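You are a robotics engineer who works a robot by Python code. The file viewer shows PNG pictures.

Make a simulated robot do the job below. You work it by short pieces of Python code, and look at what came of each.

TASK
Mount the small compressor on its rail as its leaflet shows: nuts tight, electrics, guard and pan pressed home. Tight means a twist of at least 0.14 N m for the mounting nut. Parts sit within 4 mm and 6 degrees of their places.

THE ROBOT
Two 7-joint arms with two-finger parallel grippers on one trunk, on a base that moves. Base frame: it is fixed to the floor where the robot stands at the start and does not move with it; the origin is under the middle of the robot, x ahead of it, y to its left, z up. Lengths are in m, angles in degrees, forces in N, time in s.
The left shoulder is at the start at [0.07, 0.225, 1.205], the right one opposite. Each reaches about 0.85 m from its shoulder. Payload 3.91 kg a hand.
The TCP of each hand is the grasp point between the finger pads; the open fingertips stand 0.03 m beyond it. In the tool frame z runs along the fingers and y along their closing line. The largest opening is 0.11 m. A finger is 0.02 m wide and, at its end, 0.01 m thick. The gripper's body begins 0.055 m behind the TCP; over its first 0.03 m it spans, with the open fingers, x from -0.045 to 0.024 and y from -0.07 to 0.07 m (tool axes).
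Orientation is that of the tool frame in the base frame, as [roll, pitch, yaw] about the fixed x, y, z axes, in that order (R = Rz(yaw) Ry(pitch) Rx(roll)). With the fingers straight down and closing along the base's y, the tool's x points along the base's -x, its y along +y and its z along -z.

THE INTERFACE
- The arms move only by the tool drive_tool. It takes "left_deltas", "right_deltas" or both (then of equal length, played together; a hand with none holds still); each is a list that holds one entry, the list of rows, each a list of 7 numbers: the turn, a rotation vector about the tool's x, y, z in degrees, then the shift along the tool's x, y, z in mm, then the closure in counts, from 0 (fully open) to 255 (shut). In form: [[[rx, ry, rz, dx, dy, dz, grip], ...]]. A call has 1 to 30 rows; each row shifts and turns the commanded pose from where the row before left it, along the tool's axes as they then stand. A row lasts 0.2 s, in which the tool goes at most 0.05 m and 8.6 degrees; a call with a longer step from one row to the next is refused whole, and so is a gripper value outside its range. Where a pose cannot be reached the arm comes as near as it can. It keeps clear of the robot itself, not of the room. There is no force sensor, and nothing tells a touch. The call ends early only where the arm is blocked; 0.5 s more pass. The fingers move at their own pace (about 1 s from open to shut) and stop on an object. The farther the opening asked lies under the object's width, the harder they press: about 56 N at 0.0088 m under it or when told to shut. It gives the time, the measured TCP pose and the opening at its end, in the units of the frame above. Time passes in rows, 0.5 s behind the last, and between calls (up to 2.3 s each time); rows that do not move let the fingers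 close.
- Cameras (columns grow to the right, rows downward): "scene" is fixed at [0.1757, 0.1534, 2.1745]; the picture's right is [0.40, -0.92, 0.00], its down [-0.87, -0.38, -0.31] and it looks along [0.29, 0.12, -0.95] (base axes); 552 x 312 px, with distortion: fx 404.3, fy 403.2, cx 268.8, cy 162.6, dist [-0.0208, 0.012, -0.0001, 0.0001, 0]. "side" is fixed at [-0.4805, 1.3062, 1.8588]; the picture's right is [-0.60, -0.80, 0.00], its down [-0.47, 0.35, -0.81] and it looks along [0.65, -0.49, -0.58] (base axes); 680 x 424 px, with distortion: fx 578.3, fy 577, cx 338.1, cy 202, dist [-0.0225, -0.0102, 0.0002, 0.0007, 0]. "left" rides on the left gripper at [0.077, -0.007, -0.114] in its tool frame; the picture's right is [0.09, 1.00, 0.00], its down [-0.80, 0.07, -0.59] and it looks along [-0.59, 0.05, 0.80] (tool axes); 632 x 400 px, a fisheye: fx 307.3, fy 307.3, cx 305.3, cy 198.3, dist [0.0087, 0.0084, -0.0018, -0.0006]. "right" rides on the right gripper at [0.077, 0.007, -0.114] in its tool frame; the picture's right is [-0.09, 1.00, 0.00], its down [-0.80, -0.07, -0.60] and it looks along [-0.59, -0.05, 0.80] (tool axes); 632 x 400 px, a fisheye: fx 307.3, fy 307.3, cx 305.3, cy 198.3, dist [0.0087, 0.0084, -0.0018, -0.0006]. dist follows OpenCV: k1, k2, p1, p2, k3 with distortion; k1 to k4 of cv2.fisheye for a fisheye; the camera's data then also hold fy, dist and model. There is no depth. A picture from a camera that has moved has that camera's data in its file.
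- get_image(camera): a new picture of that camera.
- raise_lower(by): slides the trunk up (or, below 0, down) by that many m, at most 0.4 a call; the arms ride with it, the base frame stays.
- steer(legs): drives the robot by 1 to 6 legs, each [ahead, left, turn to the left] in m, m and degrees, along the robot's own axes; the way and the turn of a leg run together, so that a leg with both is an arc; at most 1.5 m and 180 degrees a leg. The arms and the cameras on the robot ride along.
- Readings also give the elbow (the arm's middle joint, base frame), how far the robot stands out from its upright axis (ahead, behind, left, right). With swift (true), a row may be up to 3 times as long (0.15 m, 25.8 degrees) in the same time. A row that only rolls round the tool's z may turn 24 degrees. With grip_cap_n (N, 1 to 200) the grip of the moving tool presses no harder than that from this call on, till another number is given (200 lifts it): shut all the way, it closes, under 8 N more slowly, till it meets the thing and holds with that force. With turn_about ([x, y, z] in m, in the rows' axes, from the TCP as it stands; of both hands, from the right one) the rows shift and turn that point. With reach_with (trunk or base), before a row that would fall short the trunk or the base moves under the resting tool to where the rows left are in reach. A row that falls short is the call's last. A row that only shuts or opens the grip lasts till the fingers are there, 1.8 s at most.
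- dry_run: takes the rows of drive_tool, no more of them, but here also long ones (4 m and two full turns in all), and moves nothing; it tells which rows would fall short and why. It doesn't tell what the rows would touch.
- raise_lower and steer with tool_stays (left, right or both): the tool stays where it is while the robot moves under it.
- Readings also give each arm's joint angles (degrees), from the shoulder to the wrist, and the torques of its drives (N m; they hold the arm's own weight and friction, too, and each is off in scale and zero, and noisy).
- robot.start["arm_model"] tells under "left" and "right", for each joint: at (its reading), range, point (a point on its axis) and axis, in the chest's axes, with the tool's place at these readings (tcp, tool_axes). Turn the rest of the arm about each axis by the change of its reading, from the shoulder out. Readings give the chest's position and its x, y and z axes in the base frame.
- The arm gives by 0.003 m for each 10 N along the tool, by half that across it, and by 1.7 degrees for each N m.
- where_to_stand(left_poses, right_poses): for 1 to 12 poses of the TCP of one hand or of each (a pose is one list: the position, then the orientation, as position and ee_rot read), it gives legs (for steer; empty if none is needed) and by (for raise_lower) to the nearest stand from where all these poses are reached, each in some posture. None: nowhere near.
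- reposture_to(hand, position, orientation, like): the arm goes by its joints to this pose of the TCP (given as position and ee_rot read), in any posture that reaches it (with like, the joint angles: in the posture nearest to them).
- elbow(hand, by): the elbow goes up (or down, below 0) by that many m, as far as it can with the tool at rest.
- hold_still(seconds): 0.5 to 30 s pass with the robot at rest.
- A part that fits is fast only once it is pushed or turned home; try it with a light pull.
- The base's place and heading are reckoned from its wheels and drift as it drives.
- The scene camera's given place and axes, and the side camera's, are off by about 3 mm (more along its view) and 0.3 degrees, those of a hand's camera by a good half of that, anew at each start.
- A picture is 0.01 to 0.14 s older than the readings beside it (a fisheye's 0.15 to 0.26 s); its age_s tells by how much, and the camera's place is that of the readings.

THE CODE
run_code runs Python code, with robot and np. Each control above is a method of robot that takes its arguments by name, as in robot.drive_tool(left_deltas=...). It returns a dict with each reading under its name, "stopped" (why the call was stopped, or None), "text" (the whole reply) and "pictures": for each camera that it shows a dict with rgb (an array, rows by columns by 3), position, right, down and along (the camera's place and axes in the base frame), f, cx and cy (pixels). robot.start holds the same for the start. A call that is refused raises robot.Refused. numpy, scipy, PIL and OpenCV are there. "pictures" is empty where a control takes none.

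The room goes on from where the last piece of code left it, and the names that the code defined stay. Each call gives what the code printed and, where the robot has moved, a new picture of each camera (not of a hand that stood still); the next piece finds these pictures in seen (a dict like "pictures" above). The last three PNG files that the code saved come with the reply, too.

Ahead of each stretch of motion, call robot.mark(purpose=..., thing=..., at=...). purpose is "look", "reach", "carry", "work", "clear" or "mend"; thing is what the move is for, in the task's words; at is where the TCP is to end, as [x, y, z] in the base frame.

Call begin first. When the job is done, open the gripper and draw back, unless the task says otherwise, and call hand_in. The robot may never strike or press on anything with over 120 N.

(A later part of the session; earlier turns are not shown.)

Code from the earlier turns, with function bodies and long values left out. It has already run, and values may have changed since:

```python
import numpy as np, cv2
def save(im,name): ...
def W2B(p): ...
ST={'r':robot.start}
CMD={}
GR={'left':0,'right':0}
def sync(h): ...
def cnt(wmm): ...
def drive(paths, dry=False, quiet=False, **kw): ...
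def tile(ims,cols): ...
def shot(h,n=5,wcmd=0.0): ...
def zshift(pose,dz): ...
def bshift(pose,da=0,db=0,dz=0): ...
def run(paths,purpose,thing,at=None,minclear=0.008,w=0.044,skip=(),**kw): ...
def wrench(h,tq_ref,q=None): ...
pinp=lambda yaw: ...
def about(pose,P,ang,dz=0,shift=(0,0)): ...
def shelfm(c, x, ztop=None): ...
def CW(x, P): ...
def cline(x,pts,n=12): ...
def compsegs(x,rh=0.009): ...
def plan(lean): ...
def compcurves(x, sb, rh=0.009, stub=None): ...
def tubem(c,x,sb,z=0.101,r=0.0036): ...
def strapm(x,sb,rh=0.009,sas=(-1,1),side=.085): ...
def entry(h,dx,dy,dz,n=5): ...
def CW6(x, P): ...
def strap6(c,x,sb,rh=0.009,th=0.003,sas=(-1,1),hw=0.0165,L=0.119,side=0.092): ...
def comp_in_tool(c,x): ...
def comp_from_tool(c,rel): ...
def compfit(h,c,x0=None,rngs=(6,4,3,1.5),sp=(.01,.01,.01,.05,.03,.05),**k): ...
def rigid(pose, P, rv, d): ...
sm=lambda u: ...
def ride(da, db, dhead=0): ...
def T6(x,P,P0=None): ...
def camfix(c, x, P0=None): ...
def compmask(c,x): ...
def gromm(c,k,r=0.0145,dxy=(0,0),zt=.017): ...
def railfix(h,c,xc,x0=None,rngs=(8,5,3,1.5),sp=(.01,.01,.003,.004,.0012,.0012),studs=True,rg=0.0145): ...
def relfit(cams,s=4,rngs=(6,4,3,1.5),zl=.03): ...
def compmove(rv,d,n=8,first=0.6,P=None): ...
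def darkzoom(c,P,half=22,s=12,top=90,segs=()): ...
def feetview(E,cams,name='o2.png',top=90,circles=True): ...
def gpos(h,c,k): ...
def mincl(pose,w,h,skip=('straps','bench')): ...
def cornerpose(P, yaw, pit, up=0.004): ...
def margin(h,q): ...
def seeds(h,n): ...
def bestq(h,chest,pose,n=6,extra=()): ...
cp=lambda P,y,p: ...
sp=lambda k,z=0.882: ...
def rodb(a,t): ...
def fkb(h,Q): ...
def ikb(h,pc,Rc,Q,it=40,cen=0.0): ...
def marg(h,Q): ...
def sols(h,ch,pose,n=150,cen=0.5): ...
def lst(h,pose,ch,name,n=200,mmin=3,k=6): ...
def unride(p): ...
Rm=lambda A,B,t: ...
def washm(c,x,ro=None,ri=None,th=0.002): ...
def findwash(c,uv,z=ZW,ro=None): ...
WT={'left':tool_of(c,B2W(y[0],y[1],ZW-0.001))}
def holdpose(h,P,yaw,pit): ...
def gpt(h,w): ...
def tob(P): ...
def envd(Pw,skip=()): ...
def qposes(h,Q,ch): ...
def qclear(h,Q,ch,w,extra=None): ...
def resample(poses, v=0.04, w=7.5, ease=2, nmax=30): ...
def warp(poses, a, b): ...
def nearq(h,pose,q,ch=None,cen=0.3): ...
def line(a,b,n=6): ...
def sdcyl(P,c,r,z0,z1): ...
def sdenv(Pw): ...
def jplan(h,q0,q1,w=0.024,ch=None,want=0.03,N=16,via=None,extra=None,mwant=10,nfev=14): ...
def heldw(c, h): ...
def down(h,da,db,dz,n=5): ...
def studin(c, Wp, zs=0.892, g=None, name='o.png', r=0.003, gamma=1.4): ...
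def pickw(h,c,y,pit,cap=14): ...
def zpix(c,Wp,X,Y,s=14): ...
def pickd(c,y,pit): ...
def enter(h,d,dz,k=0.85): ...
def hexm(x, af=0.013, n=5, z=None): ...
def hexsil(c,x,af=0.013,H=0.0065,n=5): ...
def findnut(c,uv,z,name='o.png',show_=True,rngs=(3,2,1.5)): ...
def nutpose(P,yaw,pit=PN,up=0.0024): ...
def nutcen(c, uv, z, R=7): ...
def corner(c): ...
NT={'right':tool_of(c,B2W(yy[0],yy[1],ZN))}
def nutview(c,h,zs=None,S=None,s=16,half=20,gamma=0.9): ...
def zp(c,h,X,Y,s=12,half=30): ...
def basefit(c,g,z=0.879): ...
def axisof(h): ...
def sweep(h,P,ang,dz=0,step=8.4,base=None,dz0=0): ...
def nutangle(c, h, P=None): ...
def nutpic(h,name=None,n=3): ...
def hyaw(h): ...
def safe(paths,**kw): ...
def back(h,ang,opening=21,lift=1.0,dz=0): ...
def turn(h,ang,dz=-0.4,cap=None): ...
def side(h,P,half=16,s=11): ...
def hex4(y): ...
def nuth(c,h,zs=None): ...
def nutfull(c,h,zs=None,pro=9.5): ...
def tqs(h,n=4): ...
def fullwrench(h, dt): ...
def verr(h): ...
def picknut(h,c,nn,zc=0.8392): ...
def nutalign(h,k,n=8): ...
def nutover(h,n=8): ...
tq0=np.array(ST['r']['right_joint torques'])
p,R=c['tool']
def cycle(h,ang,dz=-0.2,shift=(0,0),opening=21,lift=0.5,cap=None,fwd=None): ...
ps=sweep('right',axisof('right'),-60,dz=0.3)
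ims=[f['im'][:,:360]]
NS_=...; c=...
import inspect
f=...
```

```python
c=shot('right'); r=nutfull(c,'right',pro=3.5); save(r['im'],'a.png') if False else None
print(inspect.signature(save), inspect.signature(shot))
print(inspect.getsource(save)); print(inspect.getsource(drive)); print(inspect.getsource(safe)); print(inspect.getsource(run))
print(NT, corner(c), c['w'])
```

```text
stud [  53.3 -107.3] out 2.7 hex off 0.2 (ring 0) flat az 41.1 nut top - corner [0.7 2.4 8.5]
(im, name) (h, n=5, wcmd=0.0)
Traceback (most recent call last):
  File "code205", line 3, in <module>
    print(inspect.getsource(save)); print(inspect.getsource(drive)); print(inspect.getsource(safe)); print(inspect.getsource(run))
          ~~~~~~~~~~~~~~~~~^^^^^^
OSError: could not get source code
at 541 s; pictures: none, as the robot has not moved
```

```python
from PIL import Image
Image.fromarray(np.clip(r['im'],0,255).astype(np.uint8)).save('a.png')
Image.fromarray(np.clip(c['rgb'],0,255).astype(np.uint8)).resize((1264,800)).save('b.png')
print(NT, corner(c), c['w'])
```

```text
{'right': array([-0.00610721, -0.00029211,  0.02740065])} [ 0.052538   -0.10963291  0.8827512 ] 0.012
at 541 s; pictures: a.png, b.png
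```

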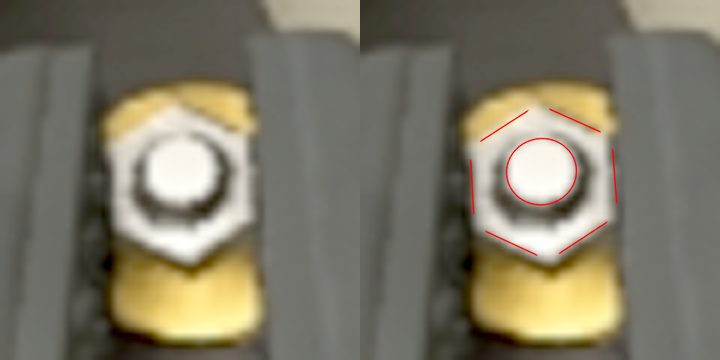

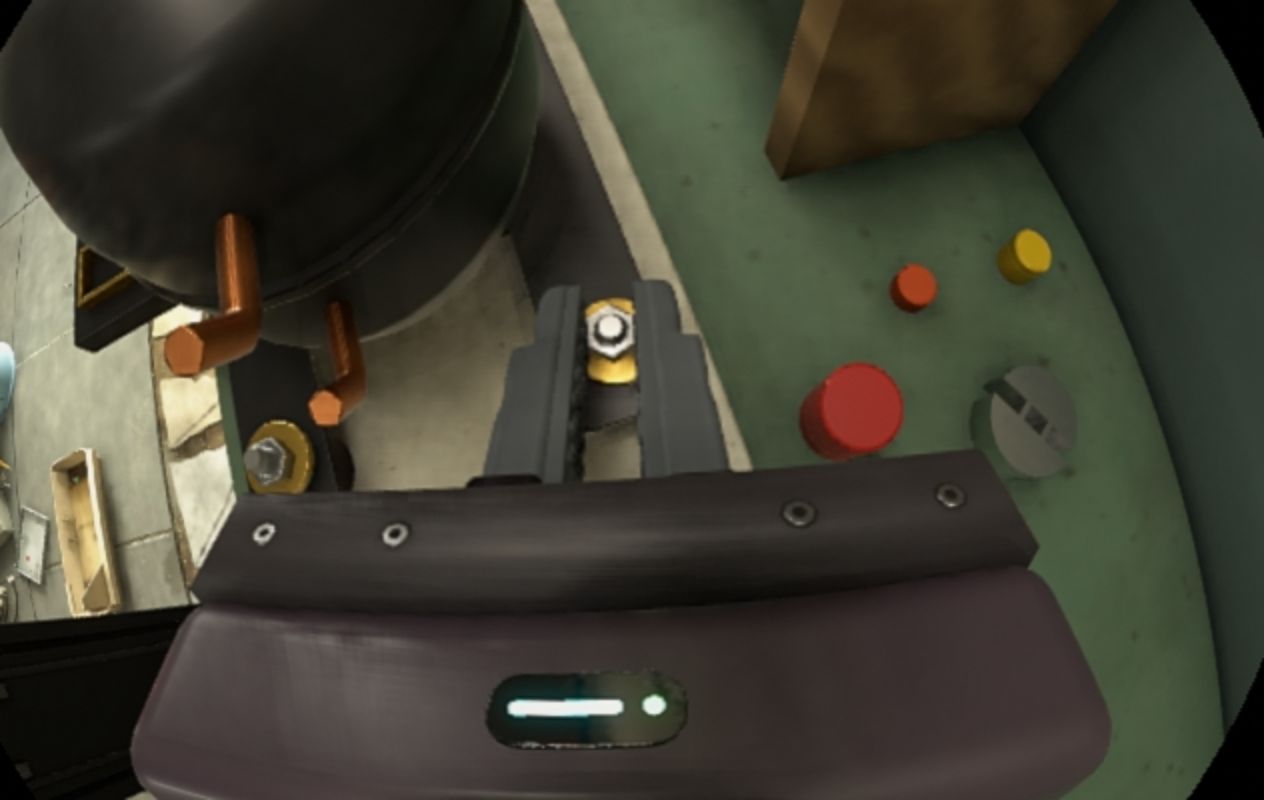

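```python
robot.mark(purpose='work',thing='mounting nut',at=CMD['right'][0].round(4).tolist())
cycle('right',60,0,(0.6,1.8)); r=nutfull(shot('right'),'right',pro=3.5); print(ST['r']['right_joint torques'])
for i in range(2):
    cycle('right',60,-0.1); r=nutfull(shot('right'),'right',pro=3.7); print(ST['r']['right_joint torques'])
Image.fromarray(np.clip(r['im'],0,255).astype(np.uint8)).save('a.png')
```

```text
dry: every row is in reach
right abz [  49.  -122.4  909.5] err [-0.  -1.1  0.4] [-0.19 -0.1   0.17] w 12.1 q [42, 28, -94, 81, -12, -6, -134] tq [18.39, -1.53, 14.88, 5.82, 2.8, 0.66, 0.07]
   stud [  54.1 -107.2] out 3.1 hex off 0.1 (ring 1) flat az 40.8 nut top - corner [0.2 0.8 8.3]
[18.39, -1.53, 14.88, 5.82, 2.8, 0.66, 0.07]
dry: every row is in reach
right abz [  48.  -122.7  912.2] err [-1.  -1.4  3.2] [-0.27  0.1  -0.29] w 11.5 q [44, 28, -97, 81, -10, -6, -133] tq [16.51, -0.77, 12.88, 5.72, 1.96, 0.51, 0.18]
   stud [  53.6 -107.4] out 3.4 hex off 0.4 (ring 1) flat az 41.2 nut top - corner [0.4 1.6 6.6]
[16.51, -0.77, 12.88, 5.72, 1.96, 0.51, 0.18]
dry: every row is in reach
right abz [  48.2 -122.4  911.7] err [-0.8 -1.1  2.8] [-0.24 -0.    0.04] w 12.1 q [43, 28, -96, 81, -11, -6, -133] tq [18.31, -1.56, 14.9, 6.45, 2.53, 0.64, 0.22]
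   stud [  53.9 -107. ] out 4.5 hex off 0.8 (ring 0) flat az 41.6 nut top - corner [0.4 1.7 5.3]
[18.31, -1.56, 14.9, 6.45, 2.53, 0.64, 0.22]
at 557 s; pictures: scene, side, a.png
```

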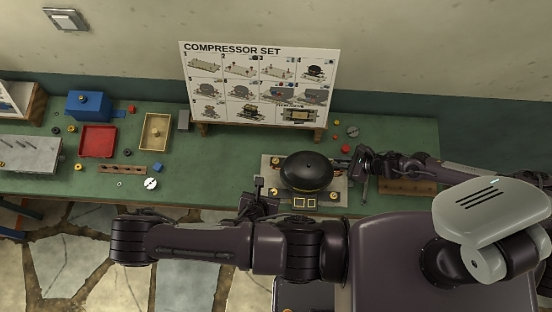

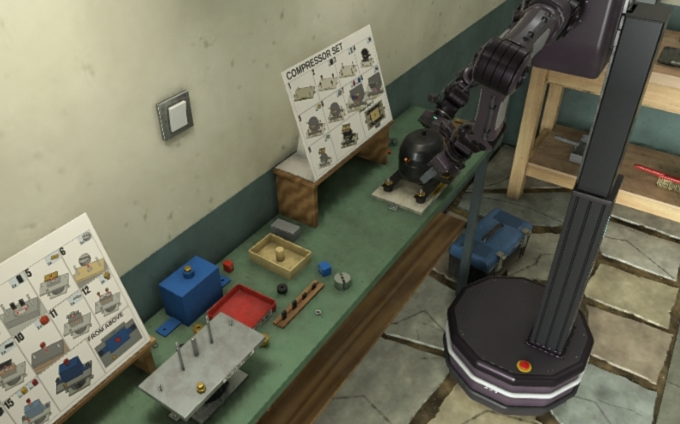

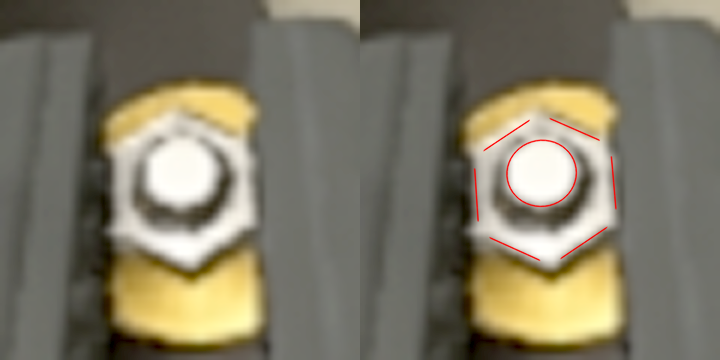

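```python
def strokes(h,n,ang,dz,pro,shift=(0,0),**kw):
    for i in range(n):
        cycle(h,ang,dz,shift if i==0 else (0,0),**kw); c=shot(h); r=nutfull(c,h,pro=pro); print('      corner',(corner(c)*1000).round(1))
        pro=0.5*(pro+0.2+r['out'])
        if abs(r['hex'])>5 or c['w']>0.0126: print('cams'); break
    Image.fromarray(np.clip(r['im'],0,255).astype(np.uint8)).save('a.png')
    return r
r=strokes('right',4,60,-0.2,4.3,(0,0.7))
```

```text
dry: every row is in reach
right abz [  48.1 -122.6  911.7] err [-0.8 -2.   3. ] [-0.22  0.   -0.16] w 12.1 q [43, 28, -95, 81, -11, -6, -134] tq [16.72, -2.11, 12.7, 6.68, 1.96, 0.85, 0.11]
   stud [  53.  -106.4] out 3.2 hex off 0.2 (ring 1) flat az 41.2 nut top - corner [0.4 1.7 6.9]
      corner [  52.6 -108.1  883.9]
dry: every row is in reach
right abz [  47.6 -121.8  910.4] err [-1.4 -1.2  1.9] [-0.22 -0.2   0.11] w 12.1 q [44, 28, -97, 81, -10, -6, -133] tq [17.44, -1.5, 14.0, 6.18, 2.26, 0.77, 0.21]
   stud [  52.1 -107.1] out 5.0 hex off 0.6 (ring -0) flat az 41.4 nut top - corner [0.1 0.8 5.8]
      corner [  52.  -107.9  883.2]
dry: every row is in reach
right abz [  47.6 -121.7  910.3] err [-1.3 -1.1  2. ] [-0.22  0.1   0.11] w 12.1 q [43, 28, -96, 81, -11, -6, -134] tq [17.73, -1.07, 14.36, 6.53, 2.48, 0.61, 0.2]
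   stud [  53.3 -106.8] out 4.1 hex off 0.5 (ring -0) flat az 41.3 nut top - corner [0.1 0.7 6.4]
      corner [  53.3 -107.5  883.5]
dry: every row is in reach
right abz [  47.6 -121.7  910. ] err [-1.3 -1.1  1.9] [-0.1  -0.1  -0.09] w 12.1 q [42, 28, -94, 81, -12, -6, -134] tq [17.61, -1.54, 14.2, 6.54, 2.45, 0.5, 0.23]
   stud [  53.3 -106.8] out 3.8 hex off -0.9 (ring -1) flat az 40.1 nut top - corner [0.1 0.7 7.4]
      corner [  53.2 -107.5  882.8]
at 577 s; pictures: scene, side, a.png
```

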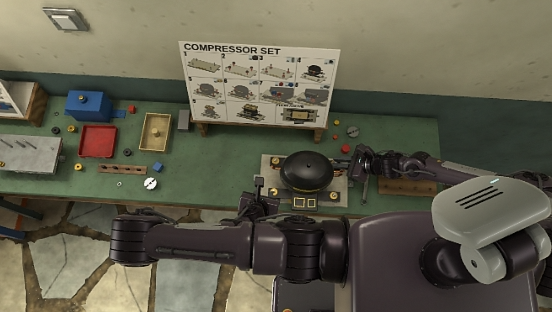

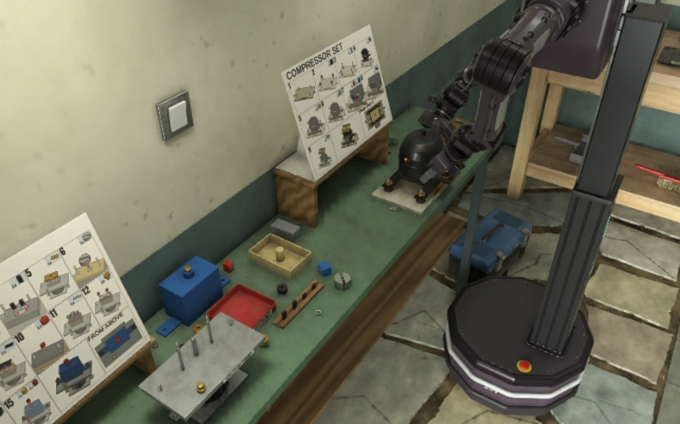

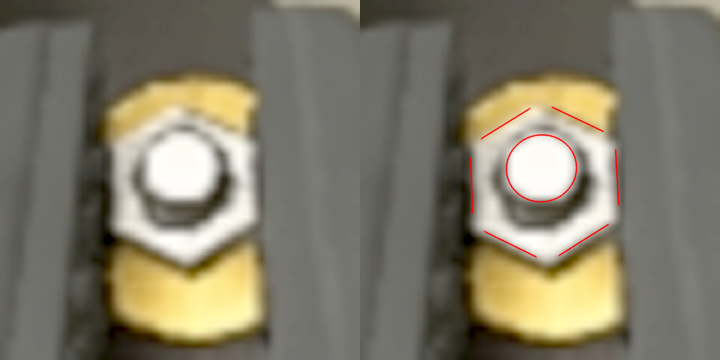

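```python
r=strokes('right',5,60,-0.2,4.5)
```

```text
dry: every row is in reach
right abz [  47.7 -121.5  910.6] err [-1.3 -0.9  2.7] [-0.24  0.    0.31] w 12.1 q [43, 28, -95, 81, -11, -6, -133] tq [17.59, -1.03, 13.58, 6.95, 2.24, 0.62, 0.09]
   stud [  53.1 -106.8] out 4.1 hex off -0.9 (ring -0) flat az 39.7 nut top - corner [-0.   0.2  6.9]
      corner [  53.1 -107.   883.1]
dry: every row is in reach
right abz [  47.5 -122.3  910.7] err [-1.5 -1.7  3. ] [ 0.06 -0.1   0.04] w 11.9 q [42, 28, -94, 81, -12, -6, -134] tq [17.47, -1.75, 14.03, 6.08, 2.34, 0.73, 0.07]
   stud [  52.3 -107.4] out 4.1 hex off -1.3 (ring -0) flat az 39.7 nut top - corner [0.3 1.2 6.3]
      corner [  52.  -108.6  883.6]
dry: every row is in reach
right abz [  47.8 -122.1  911.3] err [-1.2 -1.5  3.8] [-0.24 -0.1   0.04] w 11.9 q [44, 28, -96, 82, -11, -6, -133] tq [17.44, -0.85, 13.38, 6.44, 2.3, 0.62, 0.1]
   stud [  53.7 -106.7] out 5.3 hex off -3.8 (ring 0) flat az 36.9 nut top - corner [0.2 1.3 4.5]
      corner [  53.4 -107.9  884.1]
dry: every row is in reach
right abz [  49.4 -122.6  911.6] err [ 0.4 -2.   4.3] [-0.12 -0.1   0.11] w 11.9 q [43, 28, -95, 81, -11, -6, -134] tq [17.48, -1.53, 14.31, 7.04, 2.31, 0.87, 0.14]
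   stud [  54.5 -106.8] out 4.4 hex off -0.6 (ring -0) flat az 40.3 nut top - corner [0.3 1.4 5.9]
      corner [  54.2 -108.2  883.7]
dry: every row is in reach
right abz [  48.9 -122.3  910.7] err [-0.1 -1.6  3.6] [-0.47  0.1   0.24] w 11.9 q [42, 28, -94, 82, -12, -6, -134] tq [17.95, -0.54, 14.2, 6.26, 2.37, 0.64, 0.2]
   stud [  53.3 -107. ] out 4.8 hex off -0.7 (ring -0) flat az 39.9 nut top - corner [0.2 0.9 5.1]
      corner [  53.1 -107.9  884.1]
at 604 s; pictures: scene, side, a.png
```

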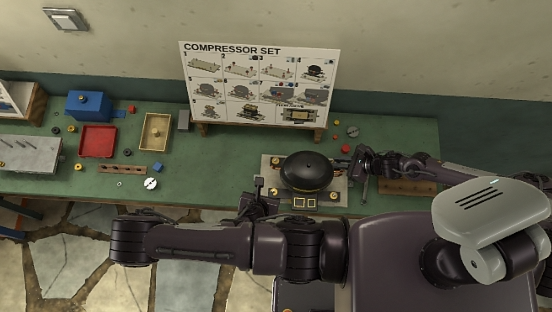

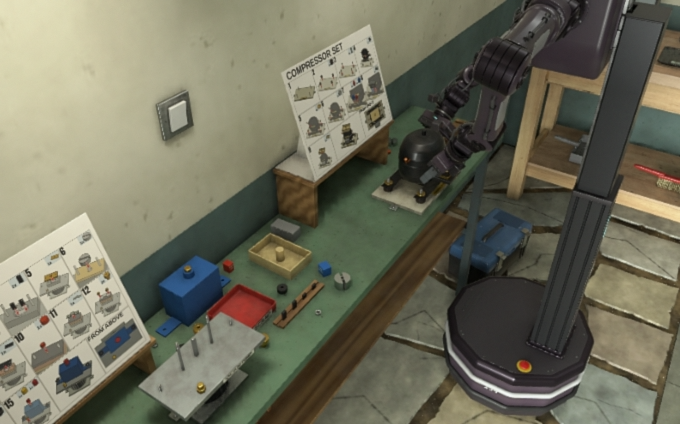

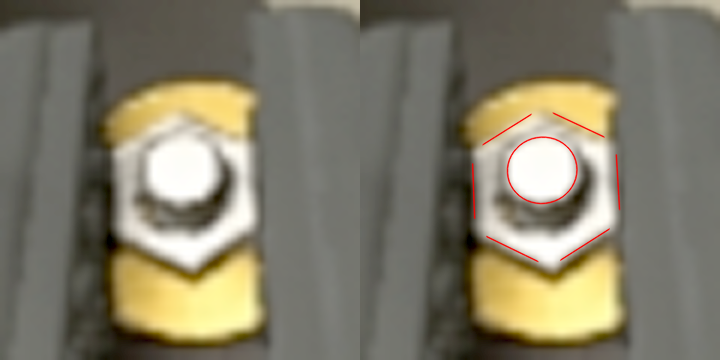

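```python
back('right',60,21,0.5,0); c=shot('right'); print(corner(c)*1000); r=nutfull(c,'right',pro=5)
Image.fromarray(np.clip(r['im'],0,255).astype(np.uint8)).save('a.png')
Image.fromarray(np.clip(c['rgb'],0,255).astype(np.uint8)).resize((1264,800)).save('b.png')
```

```text
dry: every row is in reach
right abz [  67.2 -117.6  913. ] err [ 2.3 -0.4  5.9] [-0.15  0.1  -0.49] w 20.7 q [63, -7, -130, 30, -32, 60, -160] tq [19.59, -1.58, 4.28, -2.09, 0.39, 0.65, 0.05]
[  56.84887471 -105.69341608  885.0620777 ]
   stud [  52.8 -107.2] out 6.0 hex off 2.0 (ring 1) flat az 43.2 nut top - corner [-4.  -1.5  2.9]
at 607 s; pictures: scene, right, side, a.png, b.png
```

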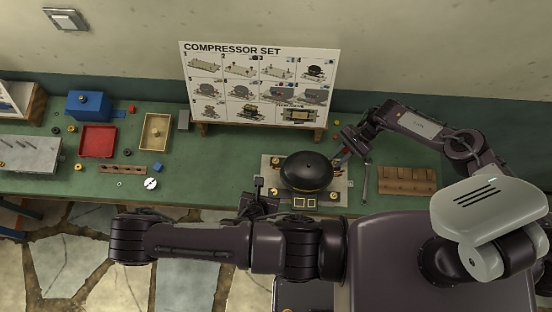

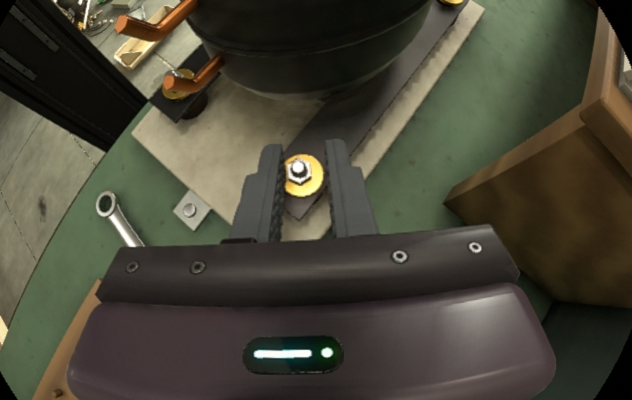

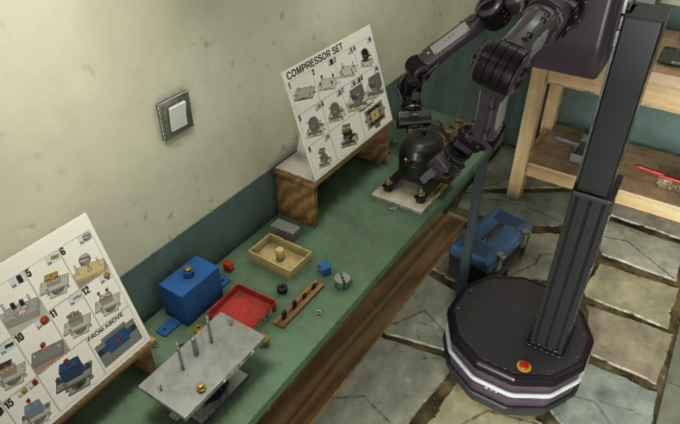

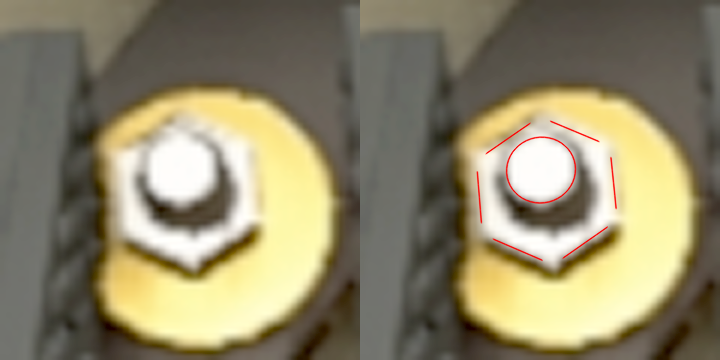

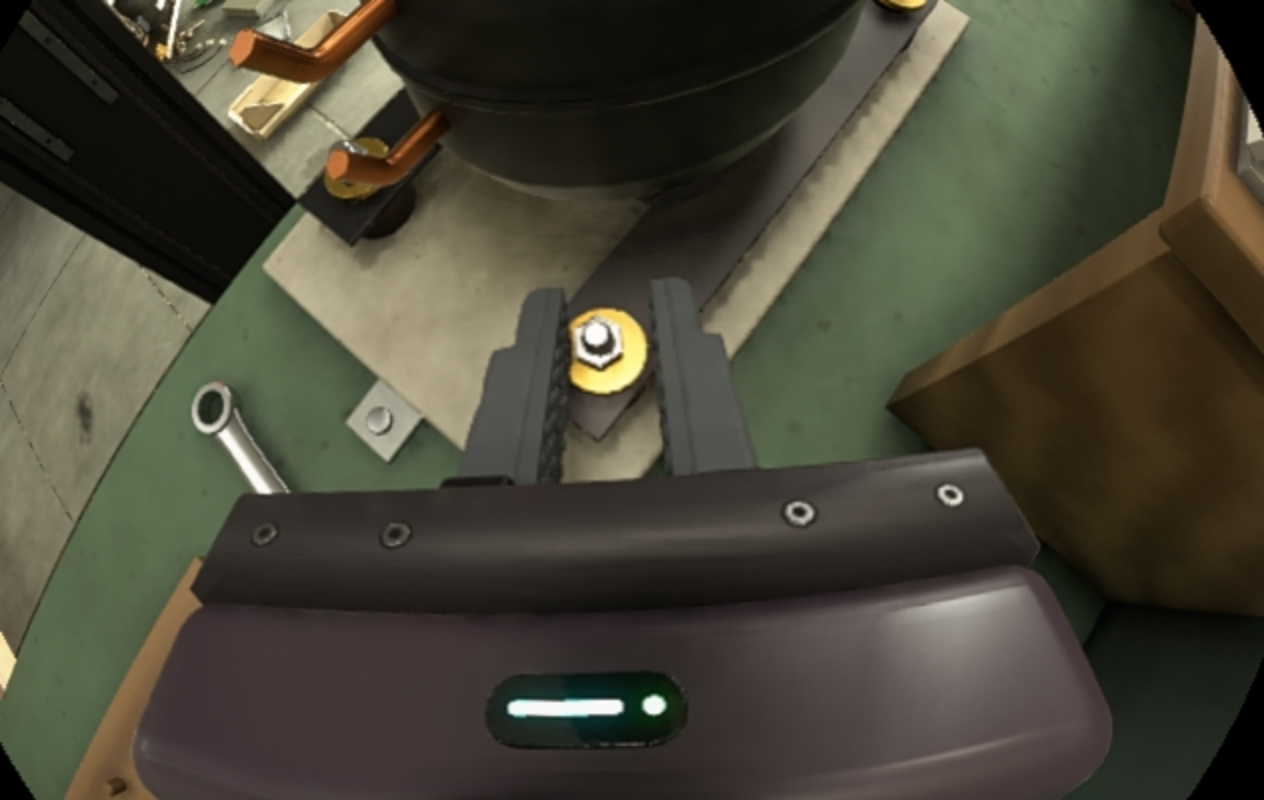

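```python
print(ST['r']['text'])
d=robot.dry_run(right_deltas=[[[0,0,0,0,0,0,cnt(21)]]]); print(d['text']); print([k for k in d])
import dis
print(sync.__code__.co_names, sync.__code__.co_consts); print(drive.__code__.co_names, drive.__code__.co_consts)
print(CMD['right'][0], W2B(axisof('right')))
```

```text
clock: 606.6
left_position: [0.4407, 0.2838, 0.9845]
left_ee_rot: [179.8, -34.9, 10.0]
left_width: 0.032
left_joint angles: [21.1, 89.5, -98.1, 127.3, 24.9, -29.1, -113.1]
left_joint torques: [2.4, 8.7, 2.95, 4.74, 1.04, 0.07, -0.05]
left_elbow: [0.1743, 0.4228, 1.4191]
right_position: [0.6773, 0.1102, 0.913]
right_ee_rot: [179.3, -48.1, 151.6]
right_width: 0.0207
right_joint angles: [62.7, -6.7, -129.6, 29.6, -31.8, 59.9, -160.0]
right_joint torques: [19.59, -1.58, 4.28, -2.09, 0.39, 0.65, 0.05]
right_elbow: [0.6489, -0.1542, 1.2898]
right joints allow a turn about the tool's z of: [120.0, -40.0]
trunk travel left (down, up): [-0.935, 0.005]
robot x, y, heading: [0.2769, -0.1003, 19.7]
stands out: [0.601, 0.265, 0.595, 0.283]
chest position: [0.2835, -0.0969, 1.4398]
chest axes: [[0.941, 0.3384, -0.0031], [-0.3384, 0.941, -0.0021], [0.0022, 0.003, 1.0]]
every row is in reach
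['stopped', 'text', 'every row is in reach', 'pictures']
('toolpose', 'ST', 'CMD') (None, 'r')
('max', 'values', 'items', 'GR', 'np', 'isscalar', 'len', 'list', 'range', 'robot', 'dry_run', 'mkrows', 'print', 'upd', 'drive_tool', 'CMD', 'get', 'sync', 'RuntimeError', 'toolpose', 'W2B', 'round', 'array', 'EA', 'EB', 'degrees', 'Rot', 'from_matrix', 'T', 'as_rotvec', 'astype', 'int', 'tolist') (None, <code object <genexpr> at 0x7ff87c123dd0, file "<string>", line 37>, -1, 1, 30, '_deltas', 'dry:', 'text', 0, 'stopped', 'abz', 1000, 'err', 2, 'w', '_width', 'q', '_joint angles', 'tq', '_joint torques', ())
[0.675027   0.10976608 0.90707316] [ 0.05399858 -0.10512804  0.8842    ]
at 607 s; pictures: scene, side
```

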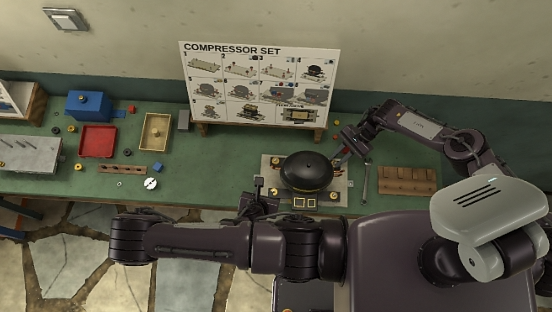

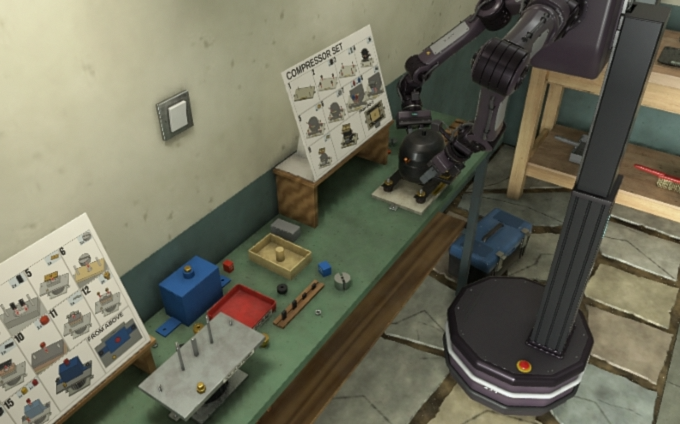

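```python
h='right'
p1=bshift(CMD[h],-2.5,-0.5,-2.2); P2=p1[0]+p1[1]@NT[h]
safe({h:([CMD[h],p1],cnt(21))}) if False else None
r0=safe({h:([p1,p1],[cnt(21),cnt(21)])}); c=shot(h); print(corner(c)*1000); r=nutfull(c,h,pro=5.5)
```

```text
dry: every row is in reach
right abz [  65.1 -117.6  910.2] err [2.7 0.2 5.3] [-0.3   0.   -0.36] w 20.7 q [63, -6, -129, 31, -32, 59, -160] tq [20.09, -1.82, 5.63, -0.82, 0.32, 0.54, 0.04]
[  54.10589673 -105.66232431  882.82440803]
   stud [  51.5 -107.2] out 6.6 hex off -1.2 (ring 1) flat az 39.9 nut top - corner [-2.6 -1.5  4.5]
at 607 s; pictures: scene, right, side
```

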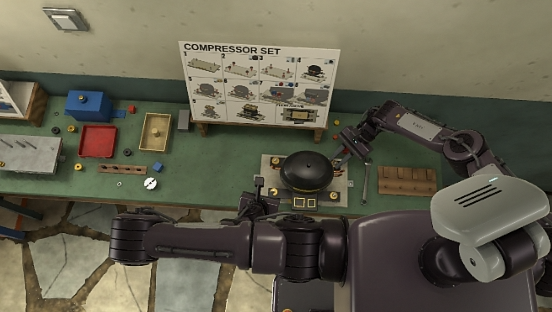

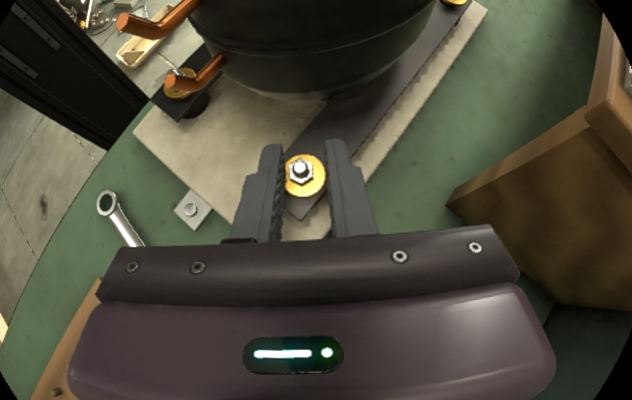

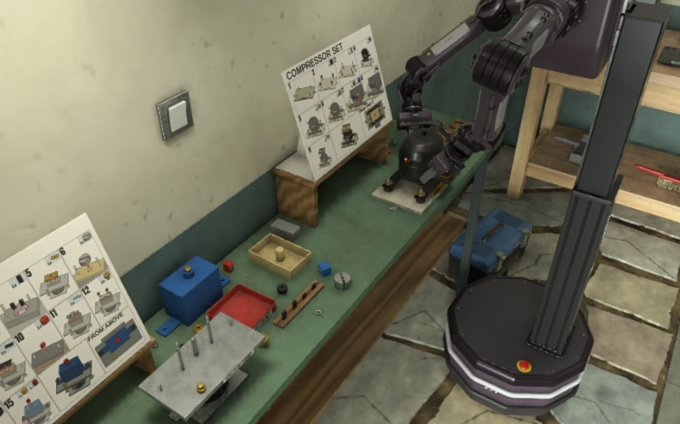

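```python
p1=bshift(CMD[h],-1.2,-0.6,-0.6); P2=p1[0]+p1[1]@NT[h]; t=sweep(h,P2,-60,dz=-0.2,base=p1)
safe({h:([CMD[h],p1,p1][1:]+t,[cnt(21),255]+[255]*len(t))}); c=shot(h); print(corner(c)*1000); r=nutfull(c,h,pro=5.7)
r=strokes('right',3,60,-0.2,5.9)
```

```text
dry: every row is in reach
right abz [  48.3 -122.1  909.1] err [ 3.  -0.4  5. ] [-0.57  0.4  -0.29] w 11.7 q [43, 28, -96, 81, -10, -6, -134] tq [12.78, 0.49, 8.17, 7.07, 0.56, 0.54, 0.06]
[  53.76675611 -107.19641108  881.99474042]
   stud [  53.4 -107.5] out 5.4 hex off -1.8 (ring -0) flat az 39.0 nut top - corner [-0.3 -0.3  6.6]
dry: every row is in reach
right abz [  47.6 -122.   908.4] err [ 2.3 -0.3  4.5] [-0.72  0.2  -0.16] w 11.7 q [43, 28, -97, 81, -10, -6, -133] tq [12.14, 0.22, 7.46, 6.92, 0.46, 0.5, 0.07]
   stud [  52.7 -108. ] out 6.3 hex off -6.1 (ring -0) flat az 34.6 nut top - corner [-0.6 -1.2  6.7]
      corner [  53.3 -106.8  881. ]
cams
at 615 s; pictures: scene, right, side, a.png
```

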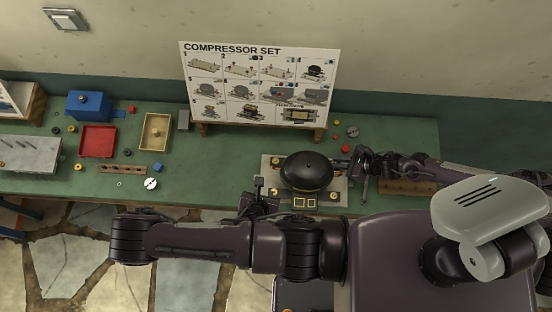

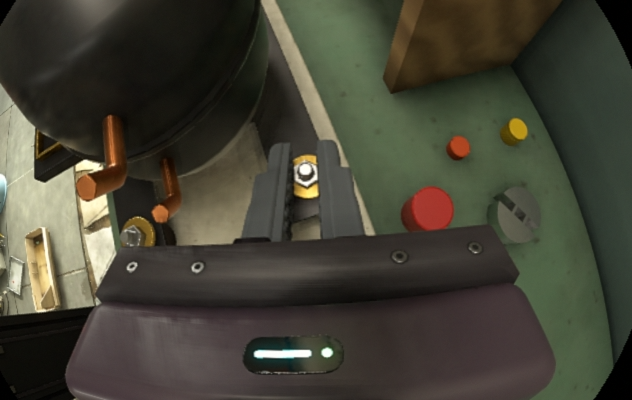

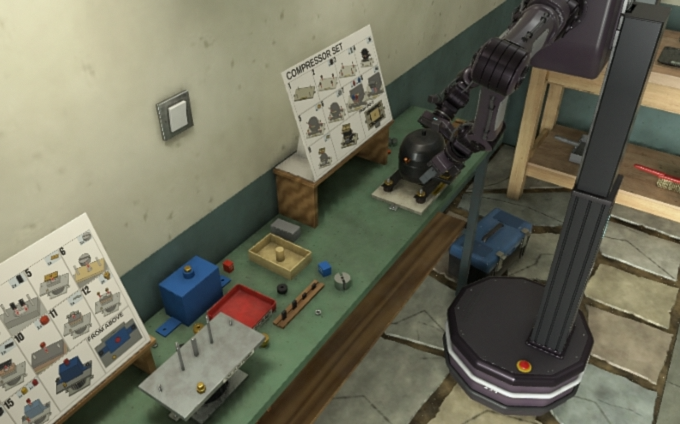

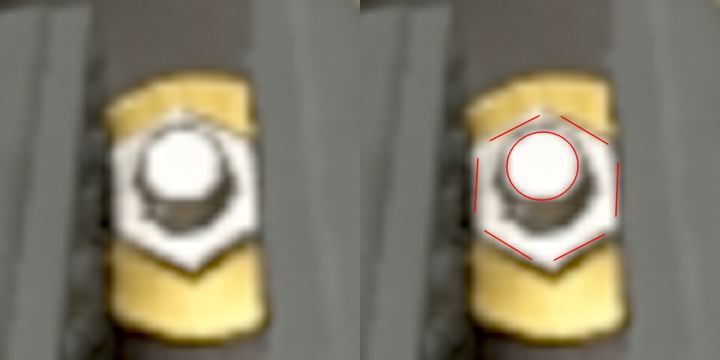

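```python
def strokes(h,n,ang,dz,pro,shift=(0,0),**kw):
    for i in range(n):
        cycle(h,ang,dz,shift if i==0 else (0,0),**kw); c=shot(h); r=nutfull(c,h,pro=pro); print('      corner',(corner(c)*1000).round(1))
        pro=0.5*(pro+0.2+r['out'])
        if r['hex']>5 or c['w']>0.0124 or abs(verr(h))>1.0: print('cams?'); break
    Image.fromarray(np.clip(r['im'],0,255).astype(np.uint8)).save('a.png')
    return r
r=strokes('right',5,60,0,6.3)
```

```text
dry: every row is in reach
right abz [  49.1 -121.9  909.6] err [ 3.9 -0.2  5.7] [-0.6   0.2  -0.09] w 11.7 q [43, 28, -96, 81, -9, -6, -134] tq [14.04, -0.59, 9.11, 8.06, 1.03, 1.16, 0.06]
   stud [  53.3 -106.4] out 6.1 hex off -3.2 (ring 0) flat az 37.4 nut top - corner [-0.1  0.4  6. ]
      corner [  53.4 -106.9  881.8]
dry: every row is in reach
right abz [  49.4 -120.1  909.7] err [4.1 1.6 5.8] [-0.37  0.3  -0.29] w 11.7 q [43, 28, -96, 81, -10, -6, -134] tq [14.21, -0.29, 10.08, 7.04, 0.73, 1.05, 0.21]
   stud [  53.9 -106.4] out 6.4 hex off -3.2 (ring -1) flat az 37.7 nut top - corner [-0.4 -0.6  5.9]
      corner [  54.3 -105.8  881.7]
dry: every row is in reach
right abz [  48.  -121.1  909.9] err [2.7 0.7 6. ] [-0.7   0.5  -0.09] w 11.6 q [43, 28, -96, 82, -9, -6, -133] tq [13.24, 0.83, 8.77, 7.3, 0.45, 0.59, 0.08]
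   stud [  52.6 -107.2] out 6.4 hex off -3.1 (ring -0) flat az 37.5 nut top - corner [-0.3 -0.5  4.6]
      corner [  53.  -106.6  883. ]
dry: every row is in reach
right abz [  49.5 -119.6  909.4] err [4.2 2.1 5.5] [-0.1   0.5  -0.36] w 11.7 q [43, 28, -96, 81, -10, -5, -134] tq [12.65, 0.0, 8.3, 6.67, 0.39, 0.9, 0.17]
   stud [  53.9 -106. ] out 6.7 hex off -3.9 (ring -1) flat az 37.2 nut top - corner [-0.4 -0.8  5.3]
      corner [  54.3 -105.1  882.1]
dry: every row is in reach
right abz [  49.3 -119.7  909.8] err [4.  2.  5.9] [-0.27  0.2  -0.29] w 11.6 q [43, 28, -95, 82, -10, -6, -134] tq [12.86, 0.38, 8.74, 7.69, 0.65, 0.85, 0.18]
   stud [  53.5 -106.4] out 6.9 hex off -0.2 (ring 1) flat az 40.7 nut top - corner [-0.3 -0.5  5.3]
      corner [  53.8 -105.8  881.8]
at 641 s; pictures: scene, side, a.png
```

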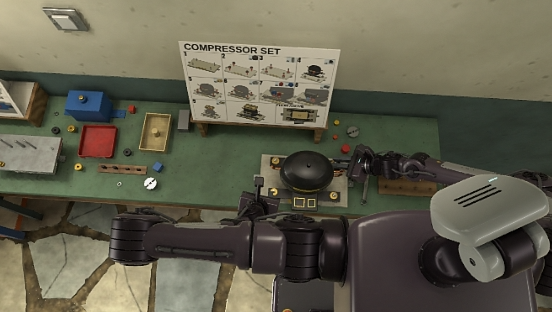

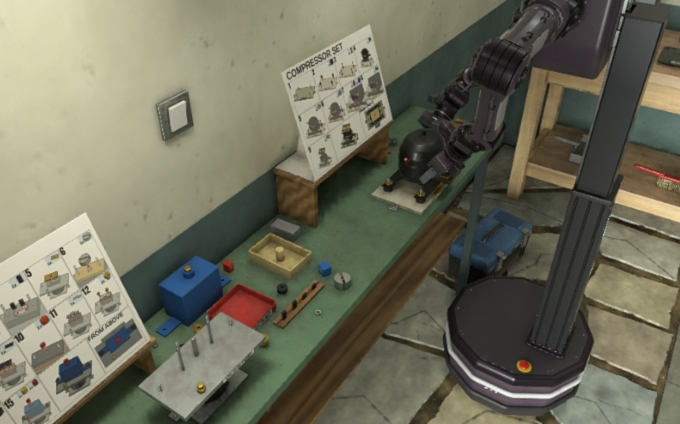

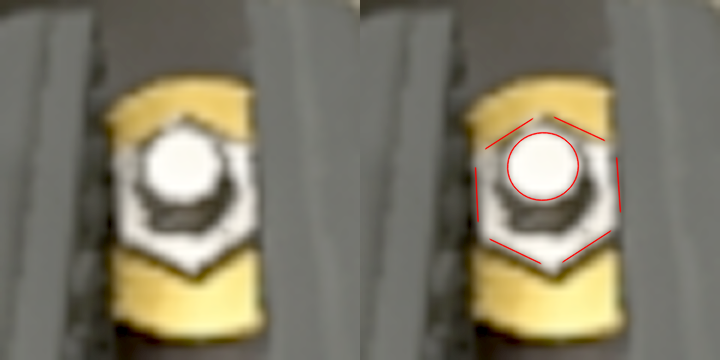

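```python
r=strokes('right',5,60,-0.4,7.0,(0,-0.3))
```

```text
dry: every row is in reach
right abz [  48.9 -121.7  913.8] err [ 3.6  0.3 10.3] [ 0.2   0.7  -0.62] w 7.3 q [43, 28, -95, 82, -10, -5, -134] tq [9.18, 1.39, 4.32, 5.01, -0.21, -0.14, 0.26]
   stud [  53.4 -107.2] out 9.4 hex off 23.4 (ring 24) flat az 4.9 nut top - corner [-0.4 -0.9 -1.5]
      corner [  53.8 -106.3  886.1]
cams?
at 646 s; pictures: scene, right, side, a.png
```

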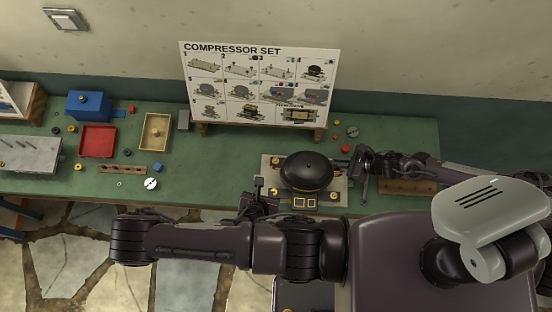

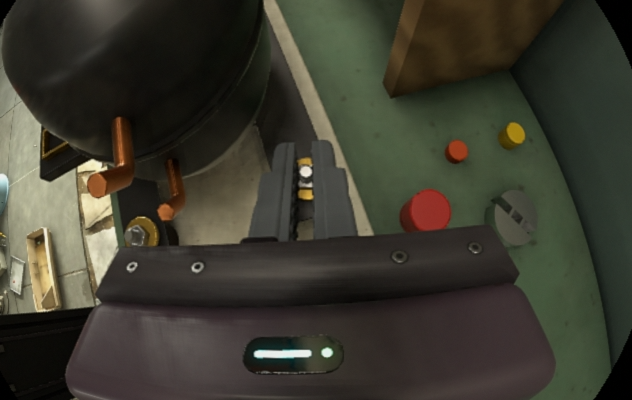

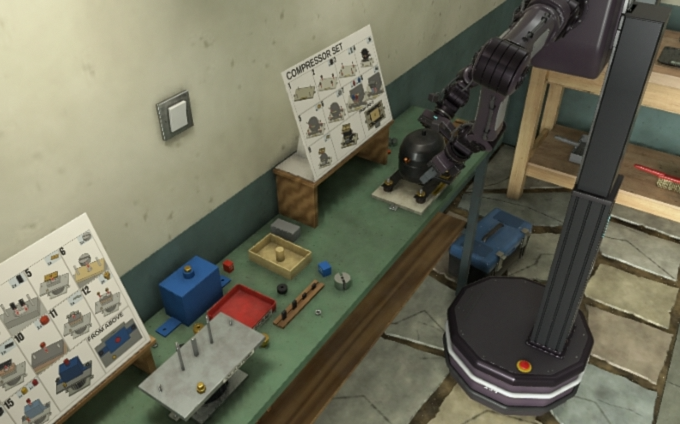

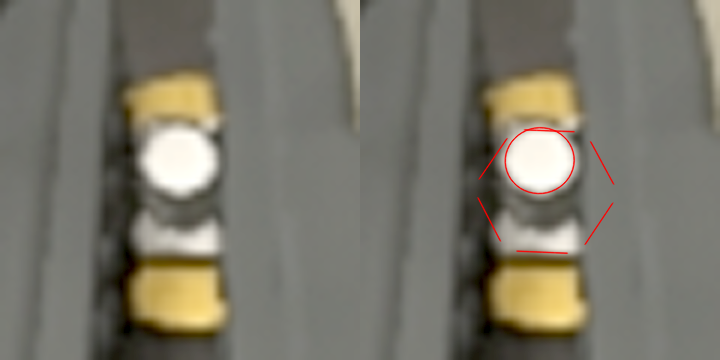

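```python
back('right',26,21,0.0,0); c=shot('right'); print(corner(c)*1000); r=nutfull(c,'right',pro=8)
Image.fromarray(np.clip(r['im'],0,255).astype(np.uint8)).save('a.png')
```

```text
dry: every row is in reach
right abz [  54.3 -123.1  908.7] err [ 1.8 -0.5  5.2] [-0.35  0.3  -0.23] w 21.2 q [54, 20, -102, 67, -25, 19, -145] tq [17.74, -0.86, 9.58, 4.03, 0.66, 0.62, 0.13]
[  51.91925545 -107.61715682  882.21842113]
   stud [  53.3 -107.3] out 9.0 hex off -0.0 (ring 1) flat az 6.9 nut top - corner [1.4 0.3 2.7]
at 648 s; pictures: scene, right, side, a.png
```

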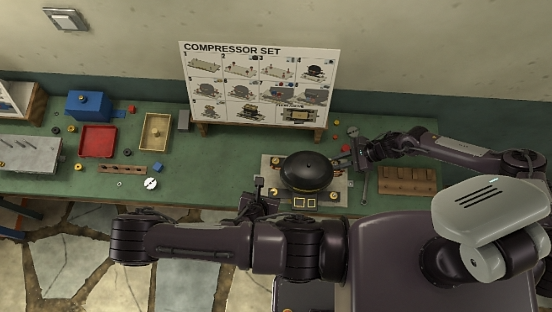

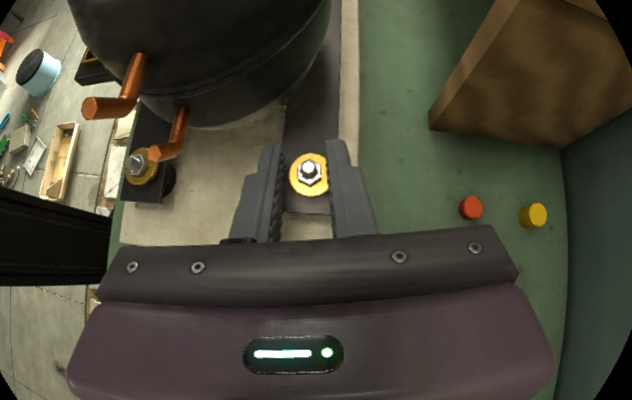

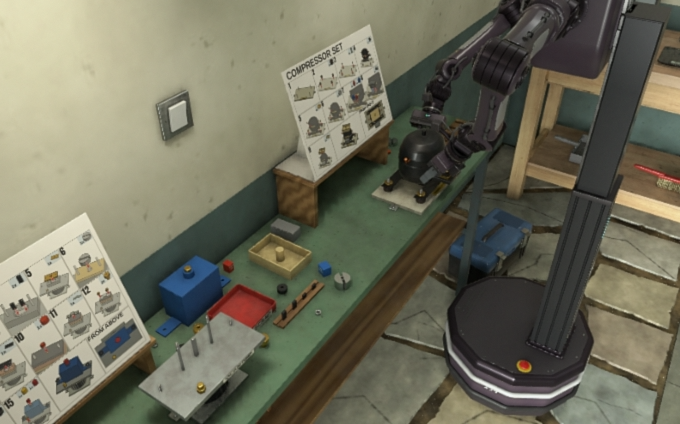

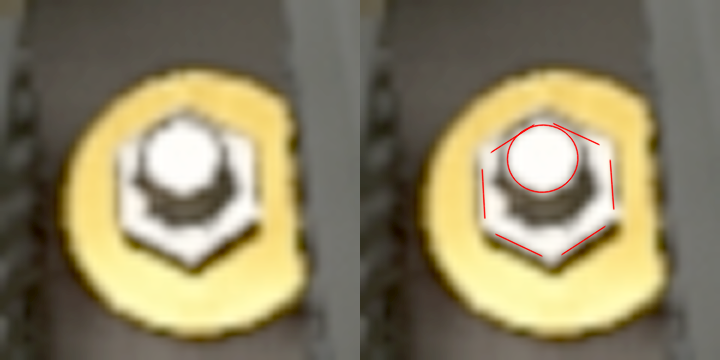

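```python
p1=bshift(CMD[h],1.2,0.3,-2.8)
safe({h:([p1,p1],[cnt(21),255])}); c=shot(h); print(corner(c)*1000); r0=nutfull(c,h,pro=9)
turn(h,16,dz=-0.2); c=shot(h); print(corner(c)*1000,verr(h)); r=nutfull(c,h,pro=9)
Image.fromarray(np.clip(np.vstack([r0['im'],r['im']]),0,255).astype(np.uint8)).save('a.png')
```

```text
dry: every row is in reach
right abz [  54.3 -122.   906.9] err [0.6 0.4 6.2] [-0.25  0.3  -0.23] w 11.8 q [54, 20, -102, 66, -25, 19, -145] tq [15.69, -0.05, 8.94, 3.31, 0.51, 0.54, 0.03]
[  52.90305943 -106.35108037  880.0772198 ]
   stud [  52.7 -107.1] out 9.0 hex off 1.0 (ring 0) flat az 7.9 nut top - corner [-0.2 -0.8  5. ]
dry: every row is in reach
right abz [  51.1 -123.2  908.8] err [ 1.9 -0.8  8.3] [ 0.1   0.3  -0.63] w 13.1 q [47, 26, -98, 76, -17, 4, -138] tq [12.64, 0.15, 8.0, 5.66, 0.59, 0.32, 0.32]
[  53.39473878 -108.05588957  880.69295855] 0.4930570842077523
   stud [  53.3 -107.6] out 9.0 hex off 11.7 (ring 12) flat az 3.2 nut top - corner [-0.1  0.5  4.3]
at 650 s; pictures: scene, right, side, a.png
```

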